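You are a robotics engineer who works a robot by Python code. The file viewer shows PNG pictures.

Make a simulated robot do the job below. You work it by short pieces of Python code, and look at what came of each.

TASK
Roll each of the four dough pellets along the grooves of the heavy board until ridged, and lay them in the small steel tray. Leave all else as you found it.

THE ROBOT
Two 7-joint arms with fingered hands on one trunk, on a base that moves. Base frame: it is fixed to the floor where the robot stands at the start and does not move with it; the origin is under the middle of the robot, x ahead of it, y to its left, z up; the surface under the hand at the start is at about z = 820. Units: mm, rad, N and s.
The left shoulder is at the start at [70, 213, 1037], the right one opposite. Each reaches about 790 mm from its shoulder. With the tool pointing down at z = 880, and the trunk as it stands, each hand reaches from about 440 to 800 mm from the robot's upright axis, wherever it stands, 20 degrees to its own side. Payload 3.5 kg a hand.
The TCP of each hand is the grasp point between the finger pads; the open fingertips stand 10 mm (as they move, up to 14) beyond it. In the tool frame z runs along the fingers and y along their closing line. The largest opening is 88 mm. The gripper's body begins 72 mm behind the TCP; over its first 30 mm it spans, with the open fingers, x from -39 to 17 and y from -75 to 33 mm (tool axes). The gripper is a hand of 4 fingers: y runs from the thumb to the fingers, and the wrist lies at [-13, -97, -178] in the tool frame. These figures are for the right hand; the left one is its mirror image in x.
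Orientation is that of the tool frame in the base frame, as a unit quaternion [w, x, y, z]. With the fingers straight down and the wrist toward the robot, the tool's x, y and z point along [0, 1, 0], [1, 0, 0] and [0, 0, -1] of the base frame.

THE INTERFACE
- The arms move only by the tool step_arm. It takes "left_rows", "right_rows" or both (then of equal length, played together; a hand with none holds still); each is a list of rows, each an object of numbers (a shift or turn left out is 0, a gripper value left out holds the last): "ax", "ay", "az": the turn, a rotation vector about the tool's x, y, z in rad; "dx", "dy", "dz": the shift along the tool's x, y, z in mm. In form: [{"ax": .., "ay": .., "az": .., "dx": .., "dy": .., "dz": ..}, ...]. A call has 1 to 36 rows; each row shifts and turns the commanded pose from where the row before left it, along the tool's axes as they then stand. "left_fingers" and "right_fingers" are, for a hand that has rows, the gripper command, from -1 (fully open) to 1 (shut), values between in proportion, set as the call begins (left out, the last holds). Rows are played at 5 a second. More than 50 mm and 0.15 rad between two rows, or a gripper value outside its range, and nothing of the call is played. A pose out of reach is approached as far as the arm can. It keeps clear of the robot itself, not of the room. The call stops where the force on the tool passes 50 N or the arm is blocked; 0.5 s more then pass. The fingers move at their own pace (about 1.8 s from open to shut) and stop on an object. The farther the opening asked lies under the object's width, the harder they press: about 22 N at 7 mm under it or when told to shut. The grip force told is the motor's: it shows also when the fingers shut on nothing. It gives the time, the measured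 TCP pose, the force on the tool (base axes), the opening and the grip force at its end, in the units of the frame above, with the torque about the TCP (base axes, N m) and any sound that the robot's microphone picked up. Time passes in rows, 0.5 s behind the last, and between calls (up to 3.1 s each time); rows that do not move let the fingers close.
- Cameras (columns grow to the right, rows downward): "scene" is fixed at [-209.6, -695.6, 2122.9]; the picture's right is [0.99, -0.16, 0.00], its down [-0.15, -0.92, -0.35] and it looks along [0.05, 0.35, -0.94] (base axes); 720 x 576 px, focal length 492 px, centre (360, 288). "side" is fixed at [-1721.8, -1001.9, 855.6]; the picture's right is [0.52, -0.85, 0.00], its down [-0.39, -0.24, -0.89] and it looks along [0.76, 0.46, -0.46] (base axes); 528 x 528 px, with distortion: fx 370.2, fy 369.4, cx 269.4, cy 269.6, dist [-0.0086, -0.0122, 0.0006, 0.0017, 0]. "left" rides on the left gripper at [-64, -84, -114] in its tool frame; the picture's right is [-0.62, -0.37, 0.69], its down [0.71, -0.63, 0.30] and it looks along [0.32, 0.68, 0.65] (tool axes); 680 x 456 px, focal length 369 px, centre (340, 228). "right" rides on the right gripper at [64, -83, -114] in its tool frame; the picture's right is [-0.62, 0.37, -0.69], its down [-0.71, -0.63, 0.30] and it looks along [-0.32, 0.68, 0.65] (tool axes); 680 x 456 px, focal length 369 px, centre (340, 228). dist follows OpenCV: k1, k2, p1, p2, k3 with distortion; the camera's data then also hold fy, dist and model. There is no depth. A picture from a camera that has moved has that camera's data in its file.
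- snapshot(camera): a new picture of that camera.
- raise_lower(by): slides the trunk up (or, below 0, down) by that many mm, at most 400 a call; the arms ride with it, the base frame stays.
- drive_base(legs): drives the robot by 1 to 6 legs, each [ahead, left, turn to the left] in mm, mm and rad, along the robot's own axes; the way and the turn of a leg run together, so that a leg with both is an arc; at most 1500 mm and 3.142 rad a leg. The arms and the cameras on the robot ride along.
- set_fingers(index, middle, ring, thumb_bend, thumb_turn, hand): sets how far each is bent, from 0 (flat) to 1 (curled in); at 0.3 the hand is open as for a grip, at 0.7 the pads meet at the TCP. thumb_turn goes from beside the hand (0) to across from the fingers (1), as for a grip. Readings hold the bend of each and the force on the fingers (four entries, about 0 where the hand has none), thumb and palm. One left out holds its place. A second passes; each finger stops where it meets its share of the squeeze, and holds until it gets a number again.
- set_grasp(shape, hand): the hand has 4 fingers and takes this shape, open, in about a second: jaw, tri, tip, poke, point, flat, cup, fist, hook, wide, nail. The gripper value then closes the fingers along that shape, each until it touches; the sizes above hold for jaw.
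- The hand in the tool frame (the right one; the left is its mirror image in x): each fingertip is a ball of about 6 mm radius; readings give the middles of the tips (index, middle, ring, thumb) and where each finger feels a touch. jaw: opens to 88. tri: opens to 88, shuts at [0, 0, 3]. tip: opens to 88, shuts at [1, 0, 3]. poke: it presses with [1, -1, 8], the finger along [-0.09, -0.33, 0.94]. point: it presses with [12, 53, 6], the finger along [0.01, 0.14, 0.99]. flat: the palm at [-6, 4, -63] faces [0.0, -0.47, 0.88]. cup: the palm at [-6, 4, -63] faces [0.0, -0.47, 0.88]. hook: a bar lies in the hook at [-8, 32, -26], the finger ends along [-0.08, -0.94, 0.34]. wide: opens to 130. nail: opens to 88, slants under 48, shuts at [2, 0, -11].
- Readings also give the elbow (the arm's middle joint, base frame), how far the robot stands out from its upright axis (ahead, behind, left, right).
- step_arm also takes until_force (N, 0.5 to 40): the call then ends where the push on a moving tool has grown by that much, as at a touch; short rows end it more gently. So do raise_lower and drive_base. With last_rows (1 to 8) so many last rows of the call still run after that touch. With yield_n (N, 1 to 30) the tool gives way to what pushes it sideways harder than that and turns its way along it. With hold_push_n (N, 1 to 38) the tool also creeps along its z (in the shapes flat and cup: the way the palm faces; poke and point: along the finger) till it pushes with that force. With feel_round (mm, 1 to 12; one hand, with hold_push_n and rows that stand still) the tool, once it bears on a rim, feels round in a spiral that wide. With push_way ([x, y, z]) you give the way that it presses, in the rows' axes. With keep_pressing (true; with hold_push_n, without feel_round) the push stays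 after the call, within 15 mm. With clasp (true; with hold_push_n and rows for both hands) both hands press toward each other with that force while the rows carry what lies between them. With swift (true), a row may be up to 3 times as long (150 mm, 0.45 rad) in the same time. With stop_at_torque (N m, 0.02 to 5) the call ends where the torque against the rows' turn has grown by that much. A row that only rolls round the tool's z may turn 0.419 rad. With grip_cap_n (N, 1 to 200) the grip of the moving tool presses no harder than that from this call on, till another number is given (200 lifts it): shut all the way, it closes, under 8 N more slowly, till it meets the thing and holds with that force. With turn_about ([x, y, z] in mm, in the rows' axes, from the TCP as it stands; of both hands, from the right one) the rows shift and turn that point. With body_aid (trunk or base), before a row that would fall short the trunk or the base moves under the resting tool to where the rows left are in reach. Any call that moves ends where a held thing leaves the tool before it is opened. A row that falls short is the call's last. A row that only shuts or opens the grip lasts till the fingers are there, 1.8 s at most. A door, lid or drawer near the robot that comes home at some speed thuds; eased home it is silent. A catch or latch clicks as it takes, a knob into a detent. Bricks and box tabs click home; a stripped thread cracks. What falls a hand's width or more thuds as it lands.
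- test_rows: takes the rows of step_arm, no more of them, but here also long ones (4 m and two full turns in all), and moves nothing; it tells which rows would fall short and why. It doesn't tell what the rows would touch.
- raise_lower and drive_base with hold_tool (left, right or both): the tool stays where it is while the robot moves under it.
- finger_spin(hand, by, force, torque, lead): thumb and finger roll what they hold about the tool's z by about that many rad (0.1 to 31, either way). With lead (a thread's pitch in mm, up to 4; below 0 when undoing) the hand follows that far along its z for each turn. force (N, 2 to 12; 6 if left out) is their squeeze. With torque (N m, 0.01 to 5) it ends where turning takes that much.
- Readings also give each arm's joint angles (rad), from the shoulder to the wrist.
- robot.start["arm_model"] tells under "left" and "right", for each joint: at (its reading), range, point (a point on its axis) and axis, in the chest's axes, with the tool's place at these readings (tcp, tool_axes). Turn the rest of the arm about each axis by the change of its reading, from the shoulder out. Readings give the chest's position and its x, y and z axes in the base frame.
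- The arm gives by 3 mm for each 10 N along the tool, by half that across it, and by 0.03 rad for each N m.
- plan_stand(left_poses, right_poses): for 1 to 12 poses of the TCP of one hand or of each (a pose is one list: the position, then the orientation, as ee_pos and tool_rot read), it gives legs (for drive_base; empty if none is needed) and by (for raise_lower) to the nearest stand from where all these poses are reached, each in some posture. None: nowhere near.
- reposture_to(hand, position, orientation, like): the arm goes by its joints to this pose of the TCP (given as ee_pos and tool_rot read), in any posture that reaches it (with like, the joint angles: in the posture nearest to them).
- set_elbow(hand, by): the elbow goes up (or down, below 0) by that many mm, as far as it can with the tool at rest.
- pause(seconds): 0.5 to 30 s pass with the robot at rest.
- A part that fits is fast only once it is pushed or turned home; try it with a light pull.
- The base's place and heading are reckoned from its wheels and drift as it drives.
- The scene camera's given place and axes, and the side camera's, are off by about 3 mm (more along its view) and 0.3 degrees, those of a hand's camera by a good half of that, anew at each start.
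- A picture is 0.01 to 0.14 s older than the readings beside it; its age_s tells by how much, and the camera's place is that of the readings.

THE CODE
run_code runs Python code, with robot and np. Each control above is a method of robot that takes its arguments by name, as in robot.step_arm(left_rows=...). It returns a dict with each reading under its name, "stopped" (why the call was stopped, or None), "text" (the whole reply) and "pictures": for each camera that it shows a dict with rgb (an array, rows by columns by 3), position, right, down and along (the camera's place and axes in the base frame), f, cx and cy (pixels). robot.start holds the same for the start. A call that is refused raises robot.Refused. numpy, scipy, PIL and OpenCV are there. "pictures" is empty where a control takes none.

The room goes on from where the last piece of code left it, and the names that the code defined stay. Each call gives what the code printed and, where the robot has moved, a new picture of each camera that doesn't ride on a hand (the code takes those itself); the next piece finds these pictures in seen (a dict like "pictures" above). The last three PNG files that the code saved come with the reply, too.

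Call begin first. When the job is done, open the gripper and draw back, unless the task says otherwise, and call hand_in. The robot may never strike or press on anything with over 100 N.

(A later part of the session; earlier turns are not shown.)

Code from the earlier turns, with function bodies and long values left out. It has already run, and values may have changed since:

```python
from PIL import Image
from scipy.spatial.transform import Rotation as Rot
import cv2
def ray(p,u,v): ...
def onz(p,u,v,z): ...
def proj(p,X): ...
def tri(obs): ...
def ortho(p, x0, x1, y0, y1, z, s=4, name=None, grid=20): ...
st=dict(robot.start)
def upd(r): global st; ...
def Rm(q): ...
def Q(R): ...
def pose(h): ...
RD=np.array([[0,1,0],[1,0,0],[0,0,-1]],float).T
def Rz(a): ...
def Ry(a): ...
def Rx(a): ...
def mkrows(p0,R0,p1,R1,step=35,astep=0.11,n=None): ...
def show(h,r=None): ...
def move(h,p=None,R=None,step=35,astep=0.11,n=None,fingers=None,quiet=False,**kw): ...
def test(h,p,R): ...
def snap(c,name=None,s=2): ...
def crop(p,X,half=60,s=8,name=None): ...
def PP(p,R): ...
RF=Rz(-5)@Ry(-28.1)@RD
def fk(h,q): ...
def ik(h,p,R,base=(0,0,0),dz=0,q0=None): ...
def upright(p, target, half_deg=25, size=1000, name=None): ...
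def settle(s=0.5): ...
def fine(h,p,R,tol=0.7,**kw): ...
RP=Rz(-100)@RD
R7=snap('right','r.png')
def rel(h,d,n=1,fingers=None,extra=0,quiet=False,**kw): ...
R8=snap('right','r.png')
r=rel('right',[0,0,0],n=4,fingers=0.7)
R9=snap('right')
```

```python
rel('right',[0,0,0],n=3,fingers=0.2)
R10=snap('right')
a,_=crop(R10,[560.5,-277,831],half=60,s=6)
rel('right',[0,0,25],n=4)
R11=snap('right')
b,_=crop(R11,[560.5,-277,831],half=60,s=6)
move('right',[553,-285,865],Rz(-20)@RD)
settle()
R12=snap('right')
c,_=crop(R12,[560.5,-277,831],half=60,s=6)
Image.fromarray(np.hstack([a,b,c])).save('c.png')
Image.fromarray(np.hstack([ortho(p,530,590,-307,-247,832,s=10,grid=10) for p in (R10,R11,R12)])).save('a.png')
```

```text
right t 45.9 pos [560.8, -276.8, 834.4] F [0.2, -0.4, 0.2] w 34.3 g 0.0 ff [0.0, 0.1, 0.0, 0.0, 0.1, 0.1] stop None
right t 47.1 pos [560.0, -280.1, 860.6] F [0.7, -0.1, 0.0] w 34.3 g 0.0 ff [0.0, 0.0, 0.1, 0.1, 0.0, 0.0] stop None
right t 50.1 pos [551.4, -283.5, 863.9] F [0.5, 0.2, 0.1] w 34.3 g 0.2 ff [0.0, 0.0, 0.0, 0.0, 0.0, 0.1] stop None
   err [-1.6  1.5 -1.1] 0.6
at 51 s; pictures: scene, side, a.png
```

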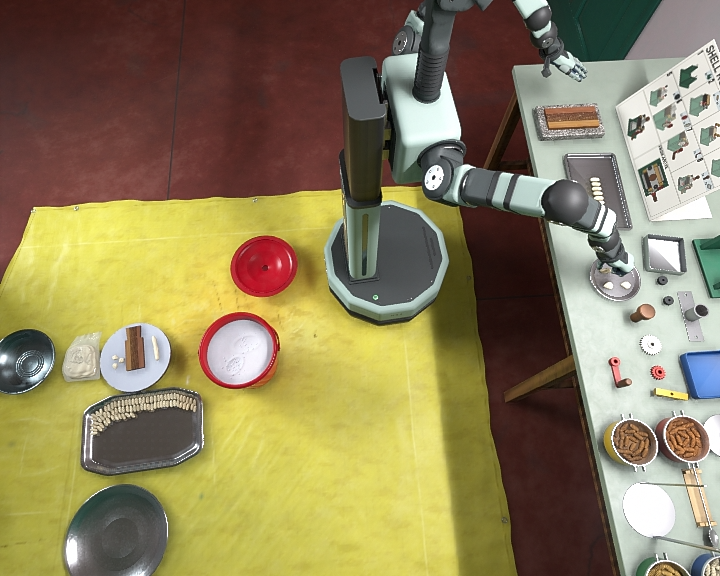

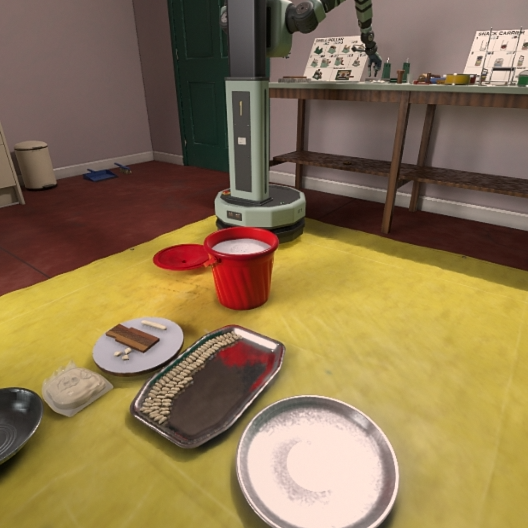

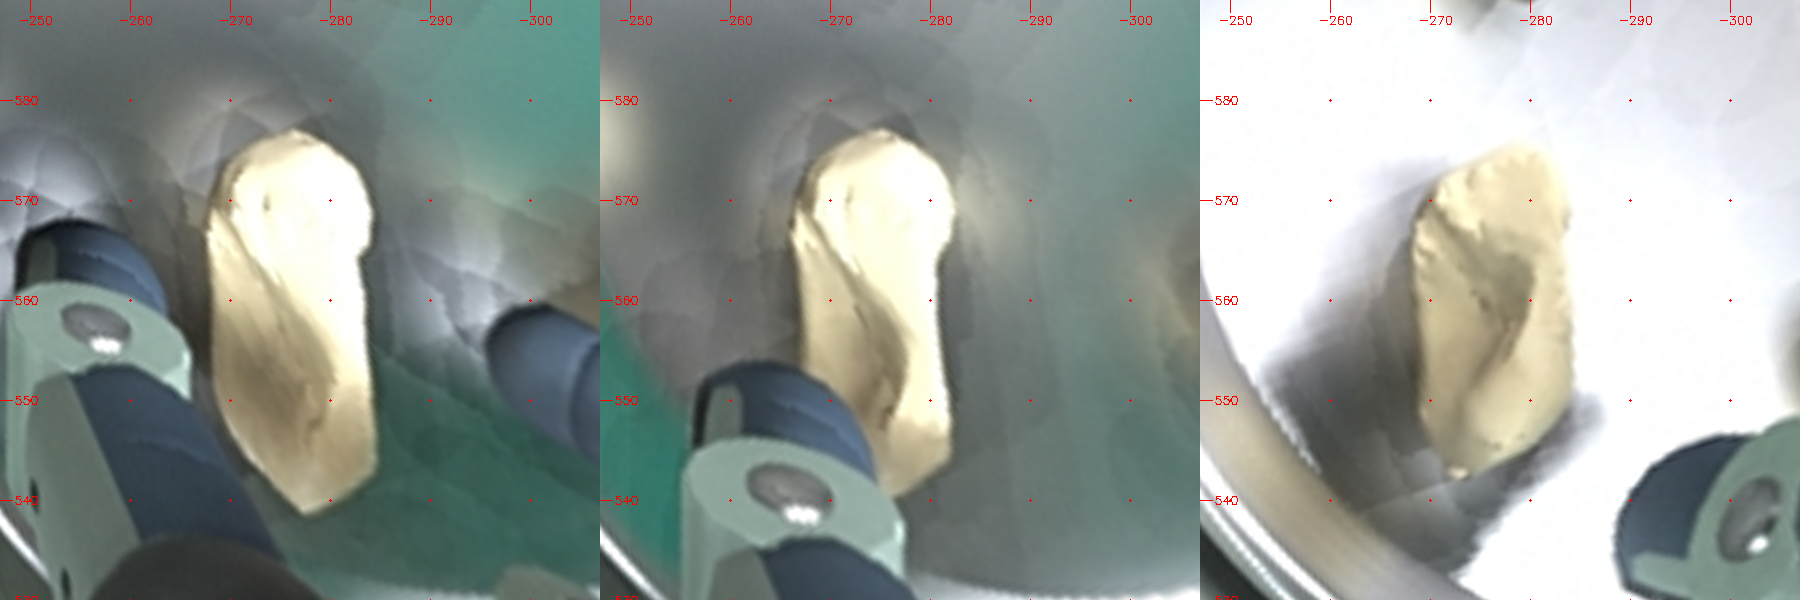

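```python
for p in (R7,R8,R9,R10,R11): print(p['position'],p['along'],p['age_s'])
rec=[]
for i in range(8):
    r=rel('right',[0,0,3 if i%2==0 else -3],quiet=True,extra=(2 if i>=4 else 0))
    p=snap('right');pR,RR=pose('right')
    print(st['right_ee_pos'],st['right_tool_rot'],p['position'],RR.T@(p['position']-pR),st['chest position'],st['chest axes'][2],st['left_ee_pos'])
    rec.append(p)
# image shift between equal commanded poses
g=[cv2.cvtColor(p['rgb'],cv2.COLOR_RGB2GRAY).astype(np.float32)[0:250,0:340] for p in rec]
for i in range(2,8): print(i,cv2.phaseCorrelate(g[i%2],g[i])[0], proj(rec[i],[606,-280,830])-proj(rec[i%2],[606,-280,830]))
```

```text
[ 637.7 -206.2  949.1] [-0.44 -0.62 -0.65] 0.016
[ 638.3 -206.6  950.6] [-0.44 -0.62 -0.66] 0.017
[ 636.8 -208.2  949.8] [-0.44 -0.62 -0.65] 0.045
[ 636.8 -208.1  949.8] [-0.44 -0.62 -0.65] 0.04
[ 636.7 -207.2  974.9] [-0.44 -0.62 -0.66] 0.035
[552.7, -283.6, 866.2] [-0.002, 0.819, 0.574, -0.004] [ 496.2 -194.4  980.9] [  64.08  -84.45 -114.31] [30.9, 127.6, 1099.6] [0.0015, -0.0005, 1.0] [543.7, 302.5, 946.5]
[551.1, -282.4, 862.7] [-0.001, 0.819, 0.574, -0.004] [ 496.3 -193.5  977.4] [  64.25  -82.56 -114.54] [31.0, 127.6, 1099.6] [0.0017, -0.0005, 1.0] [543.9, 302.5, 946.4]
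[552.8, -282.5, 867.3] [-0.002, 0.819, 0.574, -0.004] [ 496.5 -194.3  980.1] [  63.22  -83.9  -112.41] [30.9, 127.7, 1099.6] [0.0016, -0.0005, 1.0] [543.7, 302.5, 946.5]
[551.9, -282.6, 862.1] [-0.001, 0.819, 0.574, -0.004] [ 495.3 -194.2  976.5] [  63.17  -84.08 -114.22] [31.0, 127.6, 1099.6] [0.0017, -0.0005, 1.0] [543.9, 302.5, 946.4]
[553.0, -282.3, 865.7] [-0.002, 0.819, 0.574, -0.004] [ 495.5 -193.3  980.6] [  63.55  -85.32 -114.5 ] [31.0, 127.6, 1099.6] [0.0016, -0.0005, 1.0] [543.8, 302.5, 946.5]
[551.6, -281.8, 864.0] [-0.002, 0.819, 0.574, -0.004] [ 495.6 -192.7  977.2] [  64.16  -83.93 -112.82] [31.0, 127.7, 1099.6] [0.0017, -0.0005, 1.0] [543.8, 302.5, 946.4]
[551.5, -282.7, 866.8] [-0.001, 0.819, 0.574, -0.004] [ 495.9 -193.5  981. ] [  64.26  -83.41 -114.03] [31.0, 127.6, 1099.8] [0.0017, -0.0005, 1.0] [543.9, 302.5, 946.4]
[552.2, -283.2, 862.9] [-0.001, 0.819, 0.574, -0.004] [ 495.8 -193.2  978.2] [  64.73  -84.44 -115.13] [30.9, 127.6, 1099.8] [0.0016, -0.0005, 1.0] [543.8, 302.5, 946.4]
2 (0.2980477618638986, 0.9275492065509781) [ 1.48 -0.35]
3 (-0.141915819649995, -0.5023205761811766) [ 0.74 -3.02]
4 (0.8008313282361428, 1.047423581162377) [ 1.91 -0.4 ]
5 (0.40174858412407843, 0.5650082007243924) [ 1.64 -1.11]
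6 (0.6558533025059887, 1.1311858334803446) [ 1.09 -0.  ]
7 (-1.0677928759674273, 0.4779114057961209) [-0.19 -0.69]
at 56 s; pictures: scene, side
```

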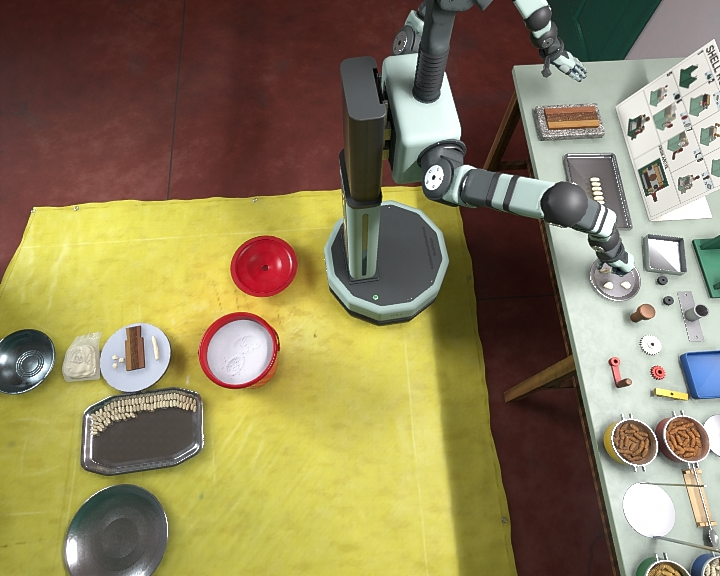

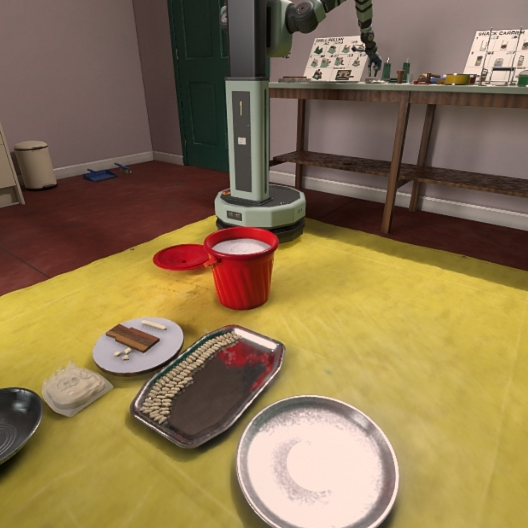

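```python
C={h:[pose(h)[0],pose(h)[1],0.5] for h in ('left','right')}
C['right'][0]=np.array([551.7,-282.5,863.3])
def fuse(h,dist=0,reset=False):
    p,R=pose(h);c=C[h]
    if reset: C[h]=[p,R if np.linalg.norm(Rot.from_matrix(c[1].T@R).as_rotvec())>0.02 else c[1],0.5];return
    c[2]+=(0.006*dist)**2+0.1**2
    k=c[2]/(c[2]+0.5);c[2]*=(1-k)
    c[0]=c[0]+k*(p-c[0])
    c[1]=c[1]@Rot.from_rotvec(k*Rot.from_matrix(c[1].T@R).as_rotvec()).as_matrix()
def path(h,pts,R=None,step=35,astep=0.11,n=None,fingers=None,extra=0,quiet=False,**kw):
    p0,R0=C[h][0].copy(),C[h][1].copy();R=R0 if R is None else R
    rows=[];dist=0
    for p in pts:
        p=np.array(p,float);rows+=mkrows(p0,R0,p,R,step,astep,n)
        dist+=np.linalg.norm(p-p0)+200*np.linalg.norm(Rot.from_matrix(R0.T@R).as_rotvec());p0,R0=p,R
    rows+=[dict(dz=0.0)]*extra
    for i in range(0,len(rows),36):
        a={h+'_rows':rows[i:i+36]}
        if fingers is not None: a[h+'_fingers']=fingers
        r=upd(robot.step_arm(**a,**kw))
        if r['stopped']: break
    if r['stopped'] or 'hold_push_n' in kw or np.linalg.norm(pose(h)[0]-p0)>5:
        fuse(h,reset=True)
        if not r['stopped'] and 'hold_push_n' not in kw: print('!! off target',pose(h)[0]-p0,[l for l in r['text'].split('\n') if 'short' in l])
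    else:
        C[h][0],C[h][1]=p0,R0;fuse(h,dist)
    if not quiet:
        show(h);print('   est',C[h][0].round(1))
    return r
def go(h,p=None,R=None,**kw): return path(h,[C[h][0] if p is None else p],R,**kw)
def by(h,d,**kw): return go(h,C[h][0]+np.array(d,float),**kw)
def grip(h,w,n=4,**kw):
    r=go(h,n=n,fingers=float(1-w/44.0),quiet=True,**kw);show(h);return r
go('right',[560,-250,930],Rz(-10)@RD)
go('right',[590,-30,950],Rz(40)@Ry(-10)@RD)
RV=Rz(78)@Ry(-28)@RD
go('right',[625,75,890],RV)
views=[]
for roll,z in ((0,890),(-35,915),(-75,950),(30,890)):
    R=Rz(-5)@Rx(roll)@Ry(-28.1)@RD
    # keep the finger centre in one place
    cen=np.array([600,240,945.]);p=cen-R@np.array([9,60,-35.])
    q,e,pts=ik('left',p,R,(30,129,0),60,st['left_joint angles']);print(roll,p,q,e,pts[3],pts[6])
```

```text
right t 56.7 pos [563.5, -252.0, 930.8] F [0.8, -0.1, -0.1] w 34.3 g 0.2 ff [0.0, 0.0, 0.1, 0.1, 0.1, 0.0] stop None
   est [ 562.3 -251.3  930.5]
right t 58.8 pos [588.1, -27.3, 949.6] F [-0.5, 0.0, -0.4] w 34.3 g 0.0 ff [0.1, 0.0, 0.0, 0.0, 0.0, 0.0] stop None
   est [588.2 -27.5 949.6]
right t 60.7 pos [624.6, 74.3, 891.1] F [0.2, -0.3, -0.8] w 34.3 g 0.1 ff [0.0, 0.0, 0.0, 0.1, 0.1, 0.1] stop None
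   est [624.7  74.4 890.9]
0 [562.91 234.21 885.86] [2.18 0.23 0.61 2.17 0.69 1.01 0.08] 0.0017953532379949208 [ 352.04  392.21 1243.91] [445.14 257.16 973.95]
-35 [560.1  202.04 901.72] [ 2.11  0.47  0.4   2.18 -0.38  0.96 -0.4 ] 0.003051912337398799 [ 343.05  464.02 1213.31] [446.53 273.05 966.66]
-75 [558.52 183.95 938.39] [ 1.7   0.75  0.66  2.11 -0.88  0.69 -0.53] 0.003139943438470475 [ 329.22  528.42 1105.2 ] [447.34 282.36 949.03]
30 [565.59 264.87 889.29] [ 2.18 -0.14  0.56  2.1   1.2   0.85  0.32] 0.013127057433084394 [ 351.85  284.92 1242.45] [443.84 242.26 971.88]
at 61 s; pictures: scene, side
```

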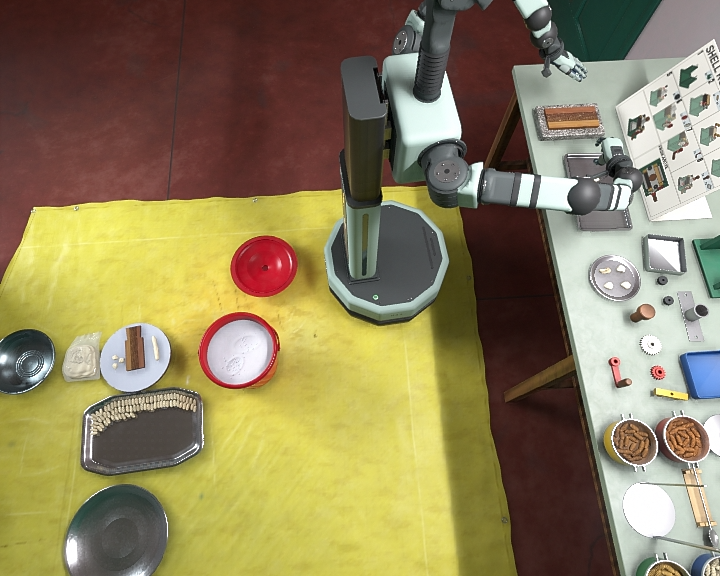

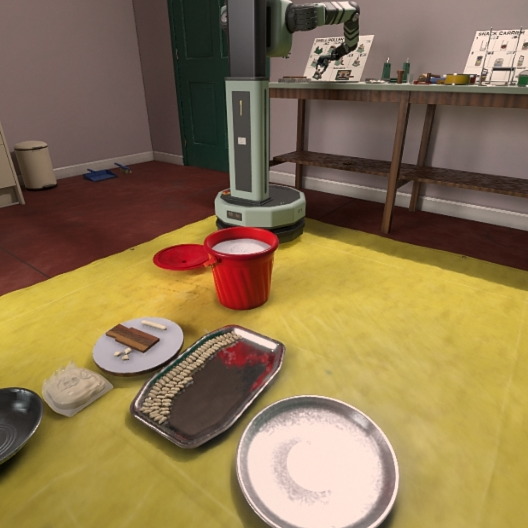

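```python
fv=np.array([0,np.cos(np.radians(28.1)),np.sin(np.radians(28.1))]);nv=np.array([0,-np.sin(np.radians(28.1)),np.cos(np.radians(28.1))])
HF=np.array([fv,[1,0,0],-nv])  # rows: forward, left, up in tool axes
def inhand(p,h='left'):
    o,R=C[h][0],C[h][1];M=HF@R.T
    return dict(rgb=p['rgb'],position=M@(np.array(p['position'])-o),right=M@p['right'],down=M@p['down'],along=M@p['along'],f=p['f'],cx=p['cx'],cy=p['cy'])
go('left',[560,280,930],RF,quiet=True)
views={};ims=[]
for roll in (25,0,-30,-80):
    R=Rz(-5)@Rx(roll)@Ry(-28.1)@RD
    cen=np.array([605,215,945.]);p=cen-R@np.array([9,60,-35.])
    go('left',p,R,extra=2,quiet=True)
    pic=snap('right');views[roll]=inhand(pic)
    U=upright(views[roll],[25,9,62],14,900);views[roll,'u']=U;ims.append(U['rgb'])
    print(roll,views[roll]['position'],st['stopped'])
Image.fromarray(np.vstack([np.hstack(ims[:2]),np.hstack(ims[2:])])).save('u.png')
print([(HF@np.array(t)).round(1) for t in st['left_fingertips']])
```

```text
25 [ -11.8  -223.28  175.58] None
0 [ -12.33 -250.92   67.14] None
-30 [ -14.34 -220.54  -62.87] None
-80 [ -12.61  -42.16 -194.21] None
[array([61. , -9.4, 53. ]), array([70.7,  9.3, 56.3]), array([62.9, 26.5, 56.6]), array([ 23.3, -33.9,  55.7])]
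at 69 s; pictures: scene, side, u.png
```

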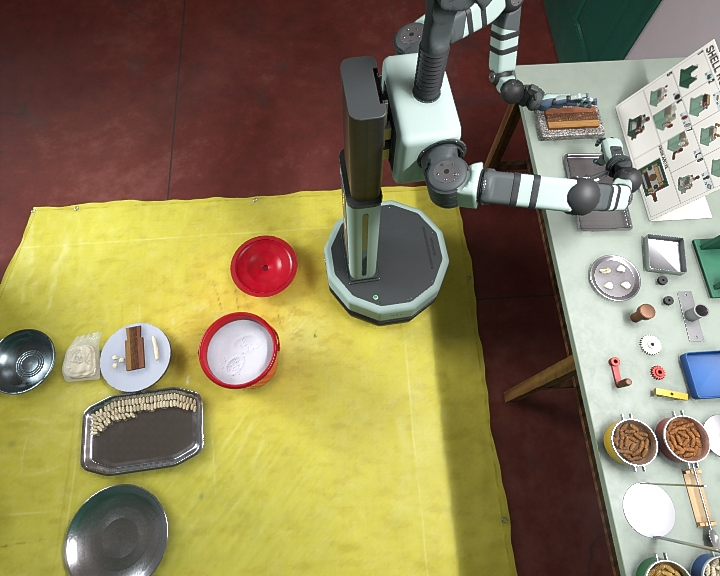

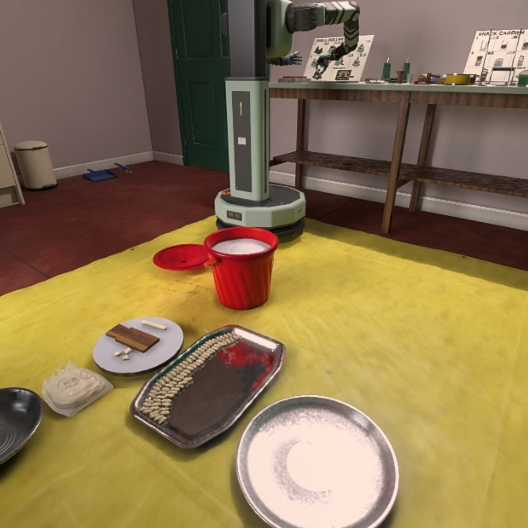

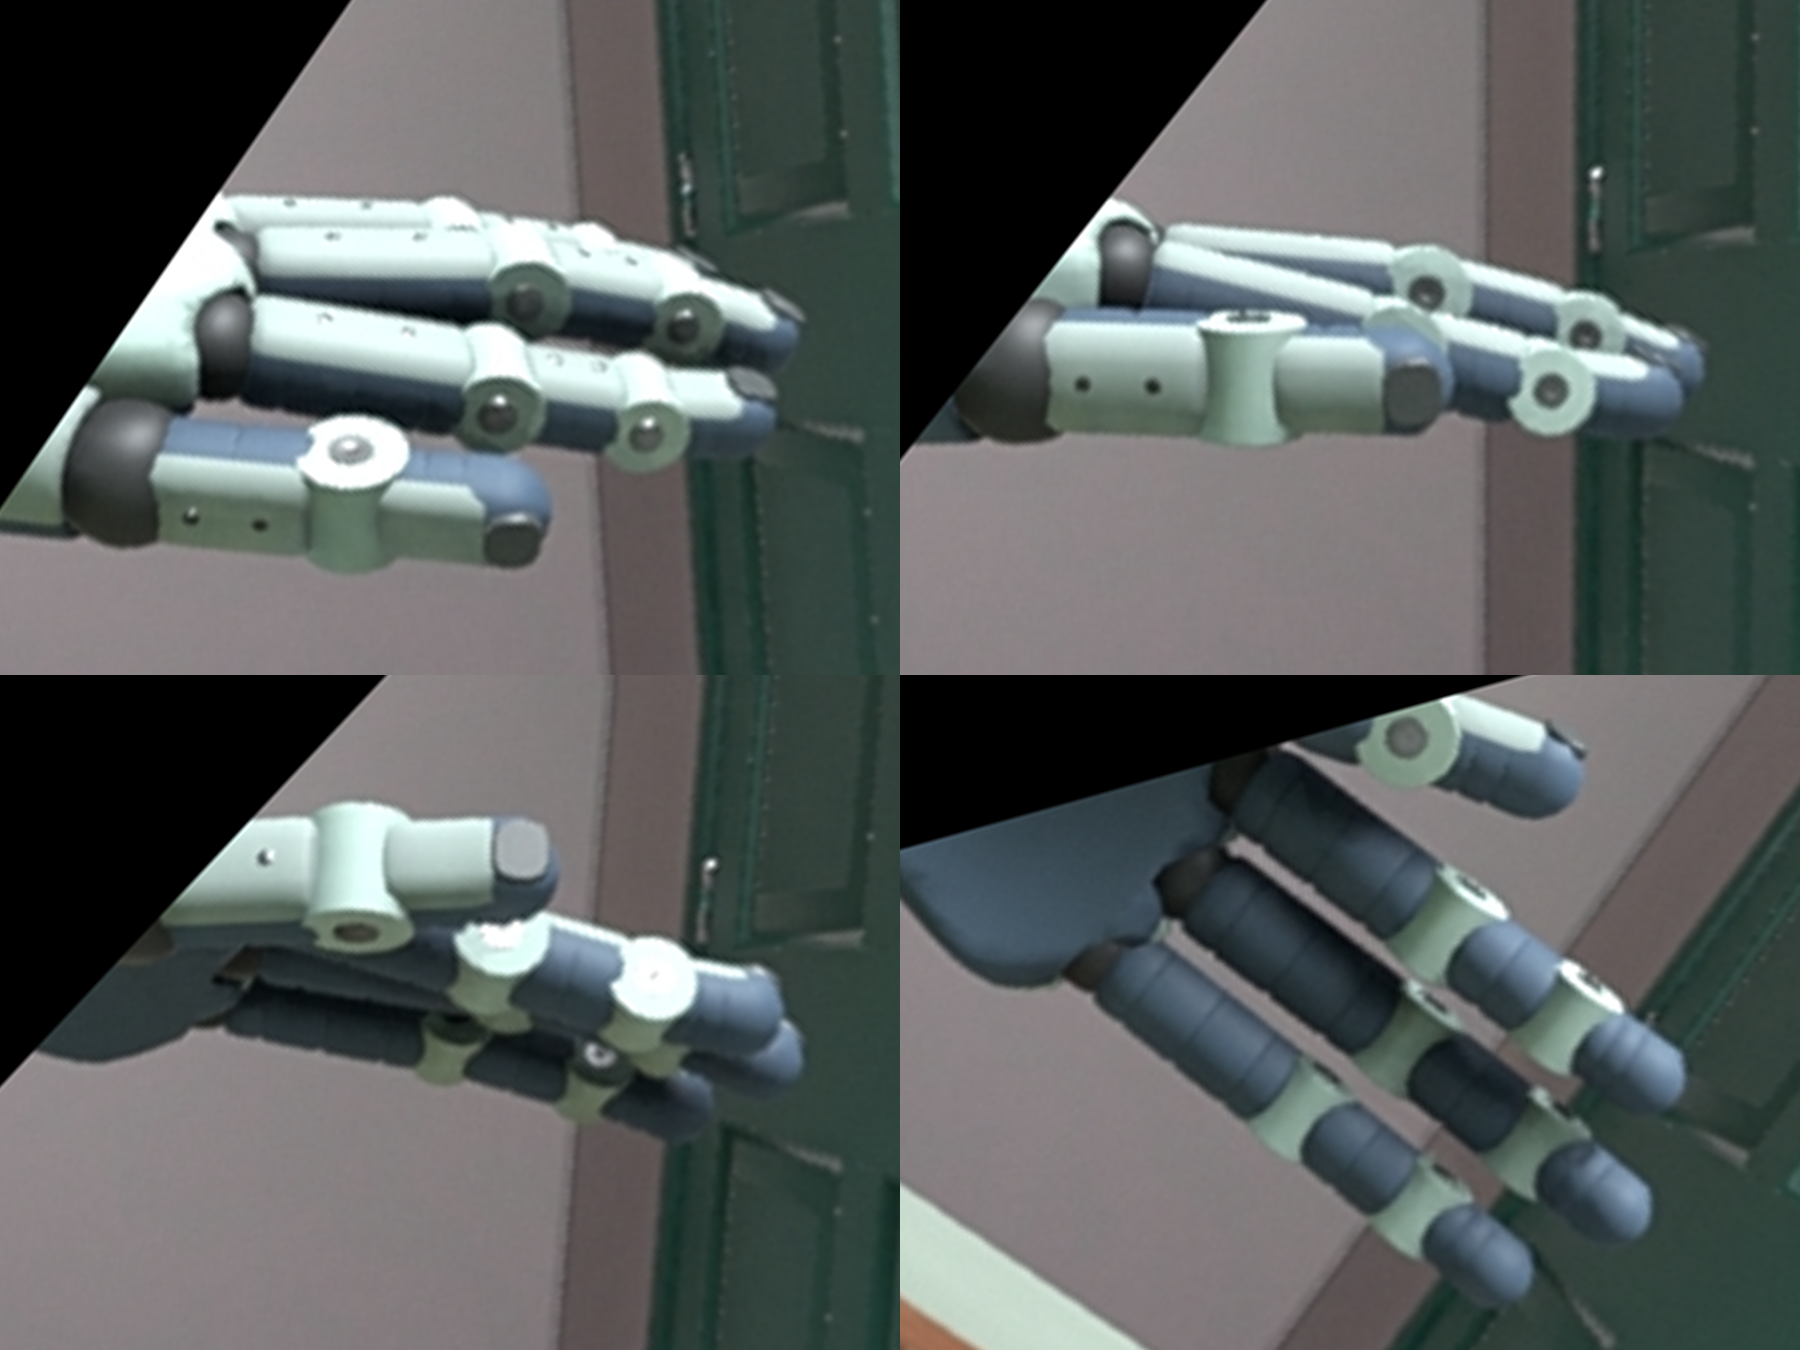

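```python
U25,U0,U30,U80=[views[r,'u'] for r in (25,0,-30,-80)]
J={}
def T(name,obs):
    X,e=tri(obs);J[name]=X;print(name,X.round(1),[x.round() for x in e])
T('iDIPcap',[(U25,646,431),(U0,650,391),(U30,655,300)])
T('iPIPcap',[(U25,498,413),(U30,503,262),(U80,575,212)])
T('mDIPcap',[(U25,683,326),(U0,686,335),(U80,650,428)])
T('mPIPcap',[(U25,525,299),(U0,527,291),(U80,533,325)])
T('rDIPcap',[(U30,598,378),(U80,538,495)])
T('rPIPcap',[(U30,449,350),(U80,423,393)])
T('itip',[(U25,738,420),(U0,745,398),(U30,742,335),(U80,745,397)])
T('mtip',[(U25,762,338),(U0,768,362),(U30,765,383),(U80,710,527)])
T('rtip',[(U30,678,430),(U80,593,590)])
T('iMCP',[(U25,228,340),(U0,230,270),(U80,345,110)])
T('mMCP',[(U30,245,280),(U80,295,208)])
T('rMCP',[(U30,215,325),(U80,200,288)])
for k in ('mid',):
    Image.fromarray(ortho(views[-80],-20,90,-50,45,62,s=9,grid=10)).save('a.png')
```

```text
iDIPcap [ 48.7 -14.9  56.5] [array([3., 6.]), array([ -0., -10.]), array([-3.,  5.])]
iPIPcap [ 28.  -15.8  61.6] [array([4., 6.]), array([ 0., -6.]), array([-6.,  3.])]
mDIPcap [58.1  3.  63.3] [array([0., 6.]), array([-4., -6.]), array([3., 4.])]
mPIPcap [34.9  2.  69.6] [array([3., 6.]), array([-1., -6.]), array([-2.,  2.])]
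rDIPcap [50.3 21.1 63.6] [array([0., 0.]), array([-0., -0.])]
rPIPcap [26.9 18.9 65.2] [array([2., 0.]), array([-2., -1.])]
itip [ 63.  -10.4  54.9] [array([2., 4.]), array([-2., -7.]), array([2., 4.]), array([-1., -1.])]
mtip [72.6  8.7 58.3] [array([3., 1.]), array([-2., -1.]), array([-1.,  1.]), array([-0., -0.])]
rtip [64.6 27.  58.5] [array([1., 0.]), array([-1., -0.])]
iMCP [-6.9 -7.6 71.7] [array([2., 2.]), array([ 1., -2.]), array([-3., -1.])]
mMCP [-4.7  7.9 68.1] [array([4., 0.]), array([-4., -2.])]
rMCP [-8.6 26.8 70.5] [array([1., 0.]), array([-1., -0.])]
at 69 s; pictures: a.png
```

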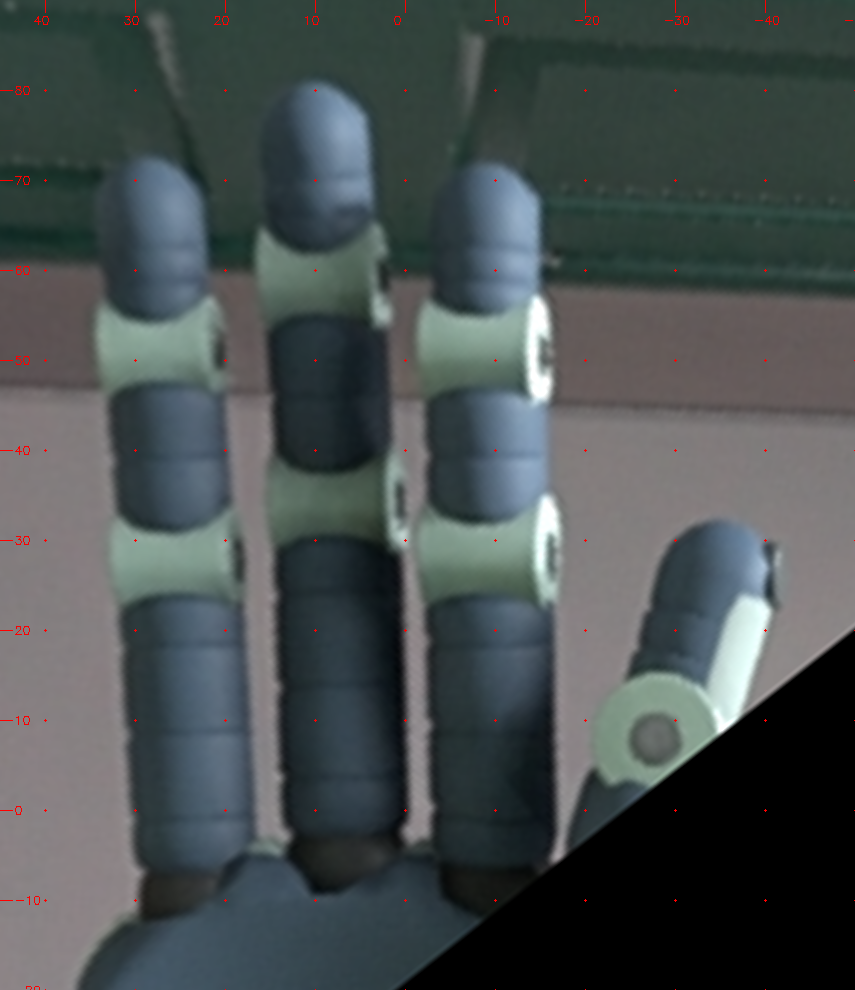

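```python
go('left',[565,240,890],RF,quiet=True)
r=upd(robot.set_fingers(hand='left',middle=0.03));settle(1)
print(st['left_bend'],[(HF@np.array(t)).round(1) for t in st['left_fingertips']],st['left_shape'])
def tips(h): return np.array([C[h][0]+C[h][1]@np.array(t) for t in st[h+'_fingertips']])
RT=Rz(-5)@Ry(-28.1+15)@RD
go('left',[540,240,860],RT,extra=1)
print(tips('left'))
zt=tips('left')[:3,2].min()
by('left',[0,0,872-zt],step=10,extra=1)
print(tips('left'))
for i in range(24):
    by('left',[0,0,-0.7],quiet=True,extra=1)
    ff=st['left_finger forces'];print(tips('left')[:3,2],st['left_ee_pos'][2],round(C['left'][0][2],1),ff,st['left_wrist_force'][2])
    if max(ff)>0.8: break
print([l for l in st['text'].split('\n') if 'touch' in l])
pic=snap('right');upright(pic,[590,240,870],20,1200,'u.png')
by('left',[0,0,20])
```

```text
[0.03, 0.03, 0.0, 0.7, 0.0] [array([60.4, -8.9, 49.8]), array([68.9, 10. , 52.7]), array([62.9, 26.5, 56.6]), array([ 23.3, -33.9,  55.7])] fingers
left t 75.5 pos [540.6, 238.2, 860.9] F [0.0, 0.5, -0.4] w 30.6 g 0.1 ff [0.0, 0.1, 0.1, 0.0, 0.1, 0.0] stop None
   est [540.4 238.9 860.5]
[[610.51 223.97 893.07]
 [621.09 242.04 893.64]
 [617.67 258.88 898.99]
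 [574.22 201.97 908.36]]
left t 77.2 pos [540.9, 237.7, 838.8] F [0.6, -0.3, -0.5] w 30.6 g 0.1 ff [0.0, 0.0, 0.1, 0.0, 0.1, 0.1] stop None
   est [540.6 238.4 839.2]
[[610.72 223.52 871.75]
 [621.3  241.59 872.33]
 [617.87 258.44 877.68]
 [574.45 201.5  887.03]]
[871.17 871.75 877.1 ] 838.9 838.6 [0.1, 0.0, 0.1, 0.0, 0.0, 0.1] 0.1
[870.7  871.29 876.64] 838.9 838.2 [0.1, 0.0, 0.0, 0.0, 0.0, 0.0] 0.3
[870.26 870.85 876.2 ] 838.7 837.7 [0.1, 0.1, 0.0, 0.1, 0.0, 0.1] -0.2
[869.63 870.22 875.57] 837.4 837.1 [0.0, 0.0, 0.1, 0.0, 0.0, 0.1] 0.2
[869.14 869.73 875.08] 837.6 836.6 [0.1, 0.0, 0.0, 0.0, 0.0, 0.1] 0.2
[868.71 869.3  874.66] 837.6 836.2 [0.1, 0.0, 0.0, 0.1, 0.0, 0.1] 0.4
[867.88 868.47 873.83] 834.6 835.3 [0.0, 0.1, 0.0, 0.0, 0.0, 0.1] 0.2
[867.11 867.69 873.05] 834.1 834.6 [0.0, 0.1, 0.0, 0.0, 0.0, 0.0] 0.0
[866.33 866.92 872.27] 833.3 833.8 [0.0, 0.1, 0.0, 0.0, 0.0, 0.1] -0.2
[865.67 866.26 871.62] 833.4 833.1 [0.0, 0.0, 0.1, 0.0, 0.0, 0.1] 0.6
[865.06 865.64 871.  ] 833.0 832.5 [0.0, 0.1, 0.0, 0.0, 0.0, 0.0] 0.9
[864.22 864.81 870.16] 830.8 831.7 [0.1, 0.1, 0.0, 0.0, 0.0, 0.0] -0.4
[863.43 864.02 869.37] 830.3 830.9 [0.0, 0.0, 0.0, 0.0, 0.1, 0.1] -0.6
[862.85 863.44 868.8 ] 831.1 830.3 [0.0, 0.1, 0.1, 0.0, 0.1, 0.0] 0.2
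[862.3  862.89 868.25] 830.7 829.7 [0.0, 0.1, 0.0, 0.0, 0.1, 0.0] -0.2
[861.59 862.17 867.52] 828.8 829.0 [0.1, 0.3, 0.1, 0.1, 0.1, 0.1] -0.2
[860.93 861.2  866.88] 828.4 828.3 [0.1, 1.9, 0.1, 0.1, 0.0, 0.1] 1.6
['left_touch: [-, [8.8, 85.3, -7.6], -, -]']
left t 87.7 pos [541.4, 237.1, 848.8] F [-0.4, 0.1, -0.4] w 30.6 g 0.1 ff [0.0, 0.0, 0.0, 0.0, 0.1, 0.0] stop None
   est [541.5 238.5 848.4]
at 88 s; pictures: scene, side, u.png
```

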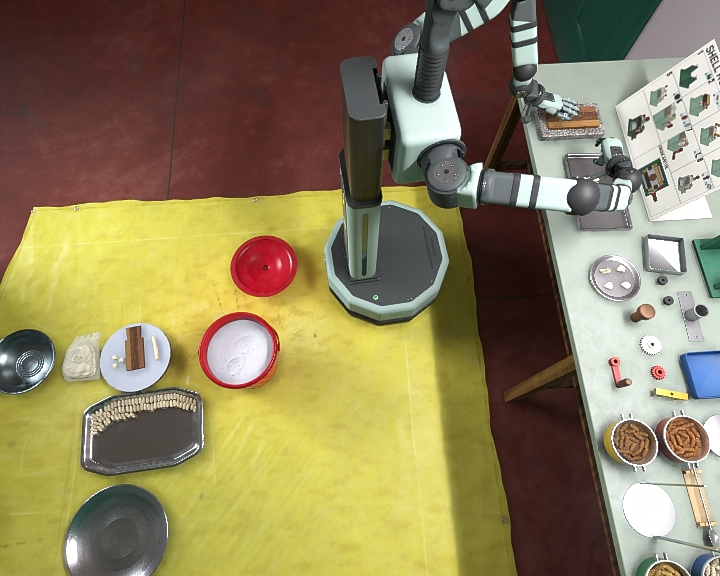

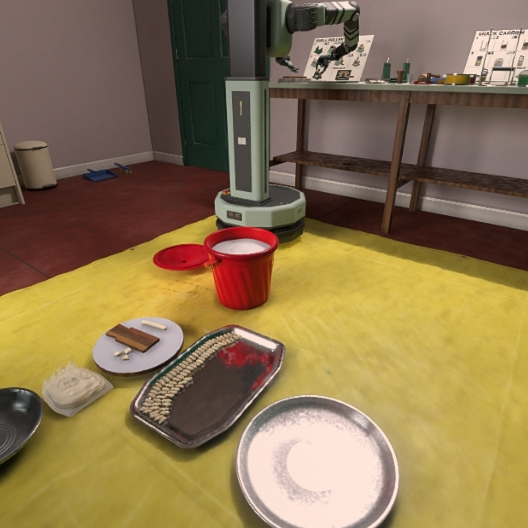

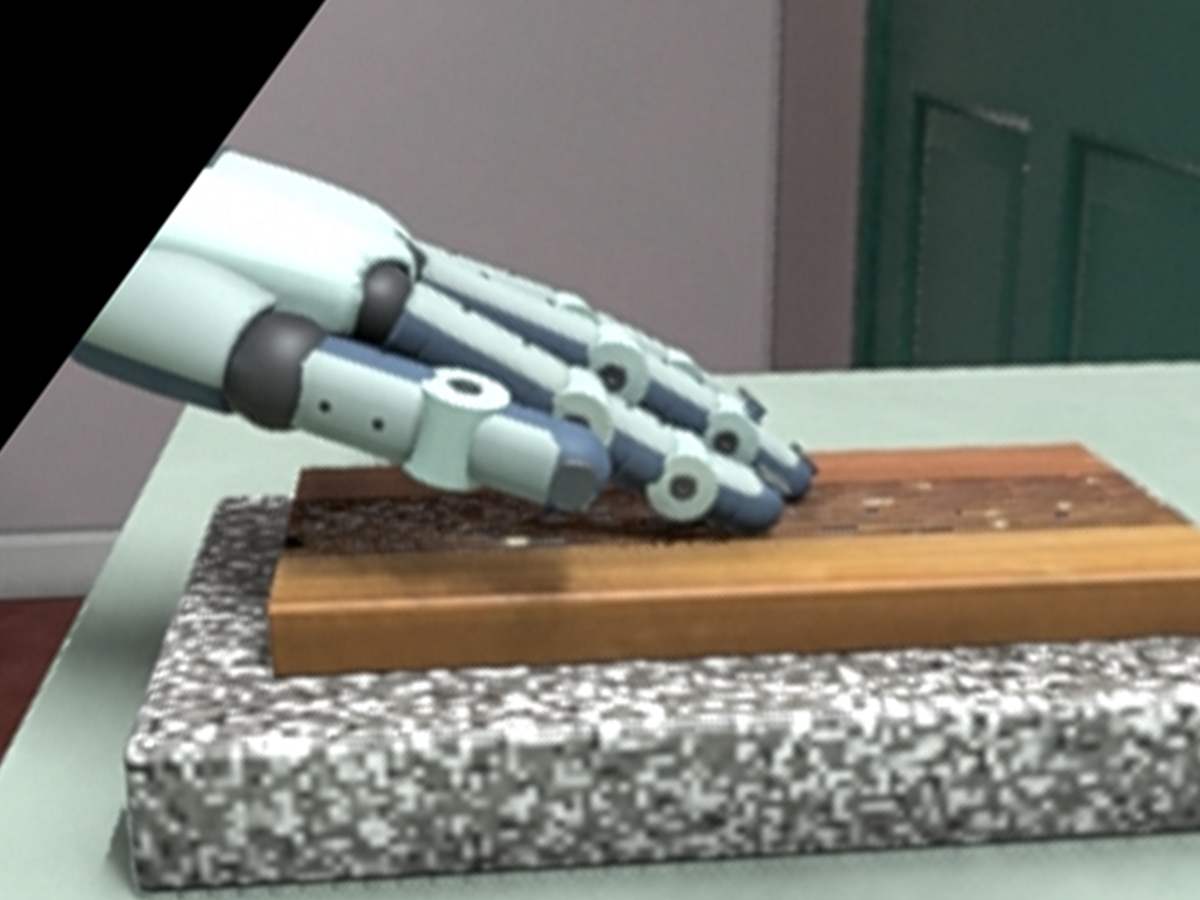

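```python
ZB=855.5
r=upd(robot.set_fingers(hand='left',index=0.0,middle=0.03,ring=0.0));settle(1)
print(st['left_bend'],[(HF@np.array(t)).round(1) for t in st['left_fingertips']])
go('left',[560,300,930],RF,quiet=True)
LPARK=([560,370,950],Rz(-15)@RD)
go('left',*LPARK)
go('right',[590,-30,950],Rz(40)@Ry(-10)@RD,quiet=True)
go('right',[570,-220,920],Rz(-30)@RD,quiet=True)
RP=Rz(-88)@RD
go('right',[606.5,-280,875],RP,extra=2,quiet=True)
go('right',[606.5,-280,855],RP,extra=2)
pic=snap('right');a=ortho(pic,576,636,-310,-250,832,s=10,grid=10)
go('right',[606.5,-280,838],RP,step=6,extra=2)
pic=snap('right','r.png');b=ortho(pic,576,636,-310,-250,832,s=10,grid=10)
for t in tips('right')[[0,3]]: cv2.circle(b,(int((-250-t[1])*10),int((636-t[0])*10)),60,(0,255,255),1)
Image.fromarray(np.hstack([a,b])).save('a.png')
```

```text
[0.0, 0.0, 0.0, 0.7, 0.0] [array([62.4, -8.8, 55.4]), array([71.3,  8.9, 54.7]), array([62.9, 26.5, 56.6]), array([ 23.3, -33.9,  55.7])]
left t 92.5 pos [559.1, 369.6, 950.3] F [0.7, -0.3, 0.1] w 30.7 g 0.0 ff [0.0, 0.0, 0.1, 0.0, 0.0, 0.0] stop None
   est [559.3 369.7 950.2]
right t 100.6 pos [608.3, -280.6, 853.3] F [-0.6, 0.4, 0.0] w 34.3 g 0.0 ff [0.1, 0.0, 0.1, 0.0, 0.0, 0.1] stop None
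   est [ 607.4 -280.3  854.2]
right t 101.7 pos [607.6, -279.1, 838.1] F [0.2, -0.4, -0.1] w 34.3 g 0.0 ff [0.1, 0.1, 0.0, 0.0, 0.0, 0.0] stop None
   est [ 606.9 -279.7  838. ]
at 102 s; pictures: scene, side, r.png, a.png
```

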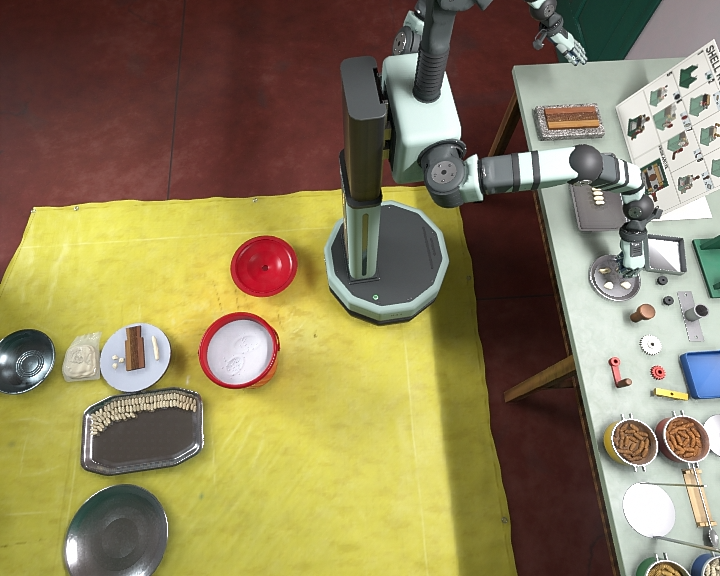

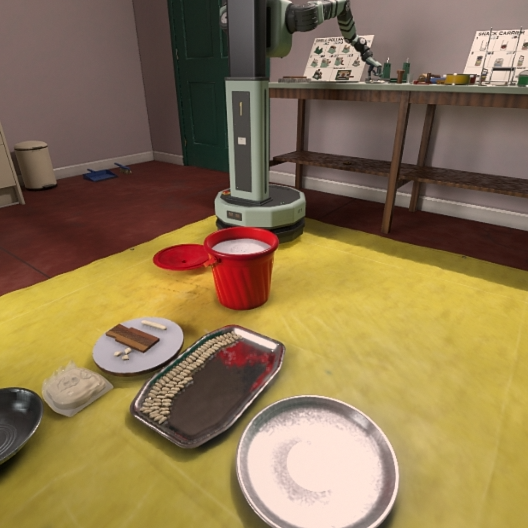

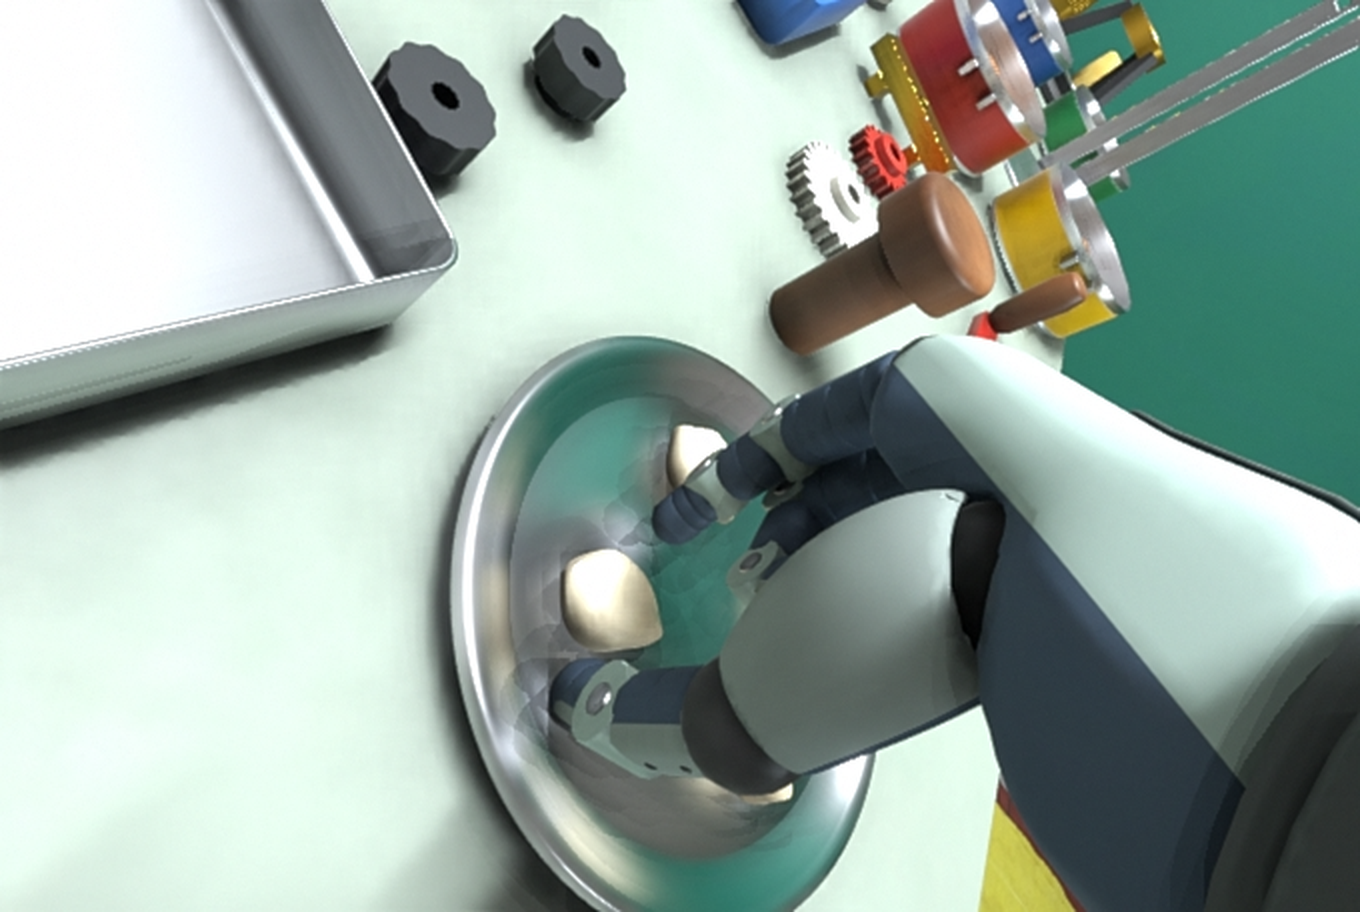

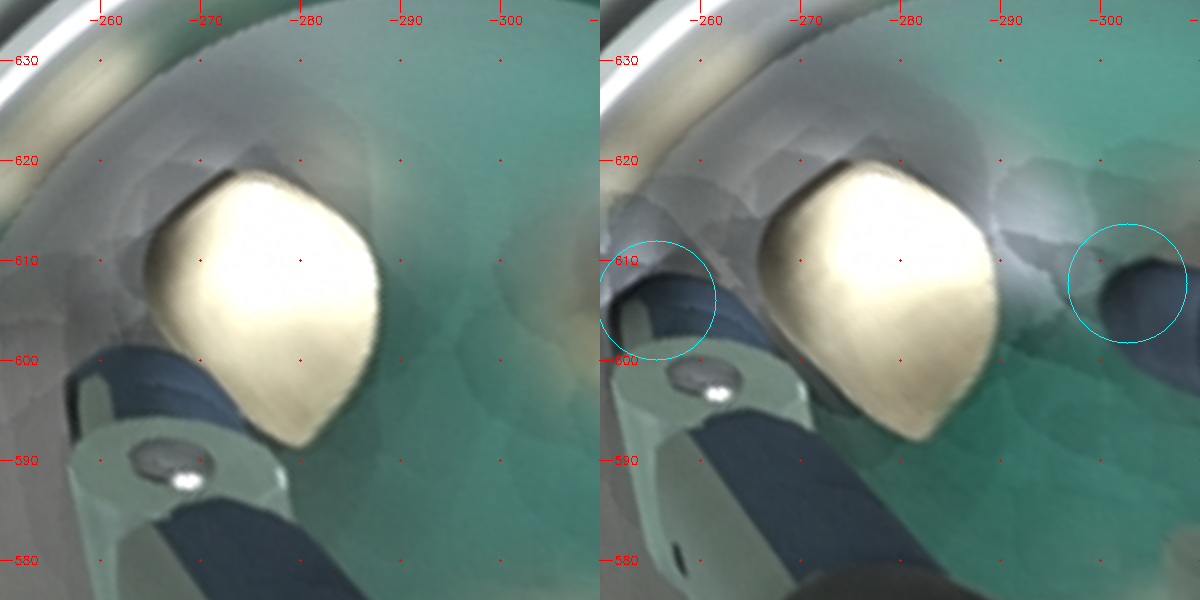

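```python
go('right',[608,-278.7,835.8],extra=2)
ims=[]
for w in (23,19,15.5):
    grip('right',w,n=4)
    pic=snap('right');im,_=crop(pic,C['right'][0]+[0,0,-3],half=50,s=6);ims.append(im)
    print(st['right_fingertips'],st['right_mean force'],st.get('right_touch'))
Image.fromarray(np.hstack(ims)).save('c.png')
```

```text
right t 102.4 pos [607.1, -279.0, 835.7] F [0.4, -0.6, 0.5] w 34.3 g 0.0 ff [0.0, 0.0, 0.1, 0.0, 0.1, 0.1] stop None
   est [ 607.8 -278.8  835.8]
right t 104.0 pos [607.1, -279.0, 835.7] F [-0.3, 0.0, 0.7] w 23.1 g 0.0 ff [0.0, 0.0, 0.0, 0.1, 0.1, 0.0] stop None
[[-0.3, 16.9, 3.1], [-6.8, -2.5, -39.9], [-20.7, -6.2, -47.4], [0.6, -17.9, 1.8]] [0.07, -0.09, 0.08] [[1.7, 25.8, 10.5], None, None, None]
right t 105.4 pos [607.1, -279.0, 835.7] F [0.3, -1.0, 0.7] w 20.3 g 0.1 ff [0.0, 0.0, 0.0, 0.1, 0.0, 0.0] stop None
[[-0.3, 16.1, 3.0], [-8.0, -3.1, -39.2], [-20.7, -6.2, -47.4], [0.5, -16.6, 1.5]] [-0.24, 0.19, 0.2] [[1.7, 25.8, 10.5], None, None, None]
right t 106.9 pos [607.1, -279.0, 835.8] F [0.5, 0.5, 0.4] w 14.8 g 2.1 ff [0.1, 0.0, 0.1, 0.0, 0.0, 0.0] stop None
[[1.3, 12.2, 3.4], [-7.7, -2.7, -43.3], [-20.9, -5.1, -49.6], [0.9, -13.5, 2.5]] [0.05, -0.25, 0.03] [[1.7, 25.8, 10.5], None, None, None]
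at 107 s; pictures: scene, side, c.png
```

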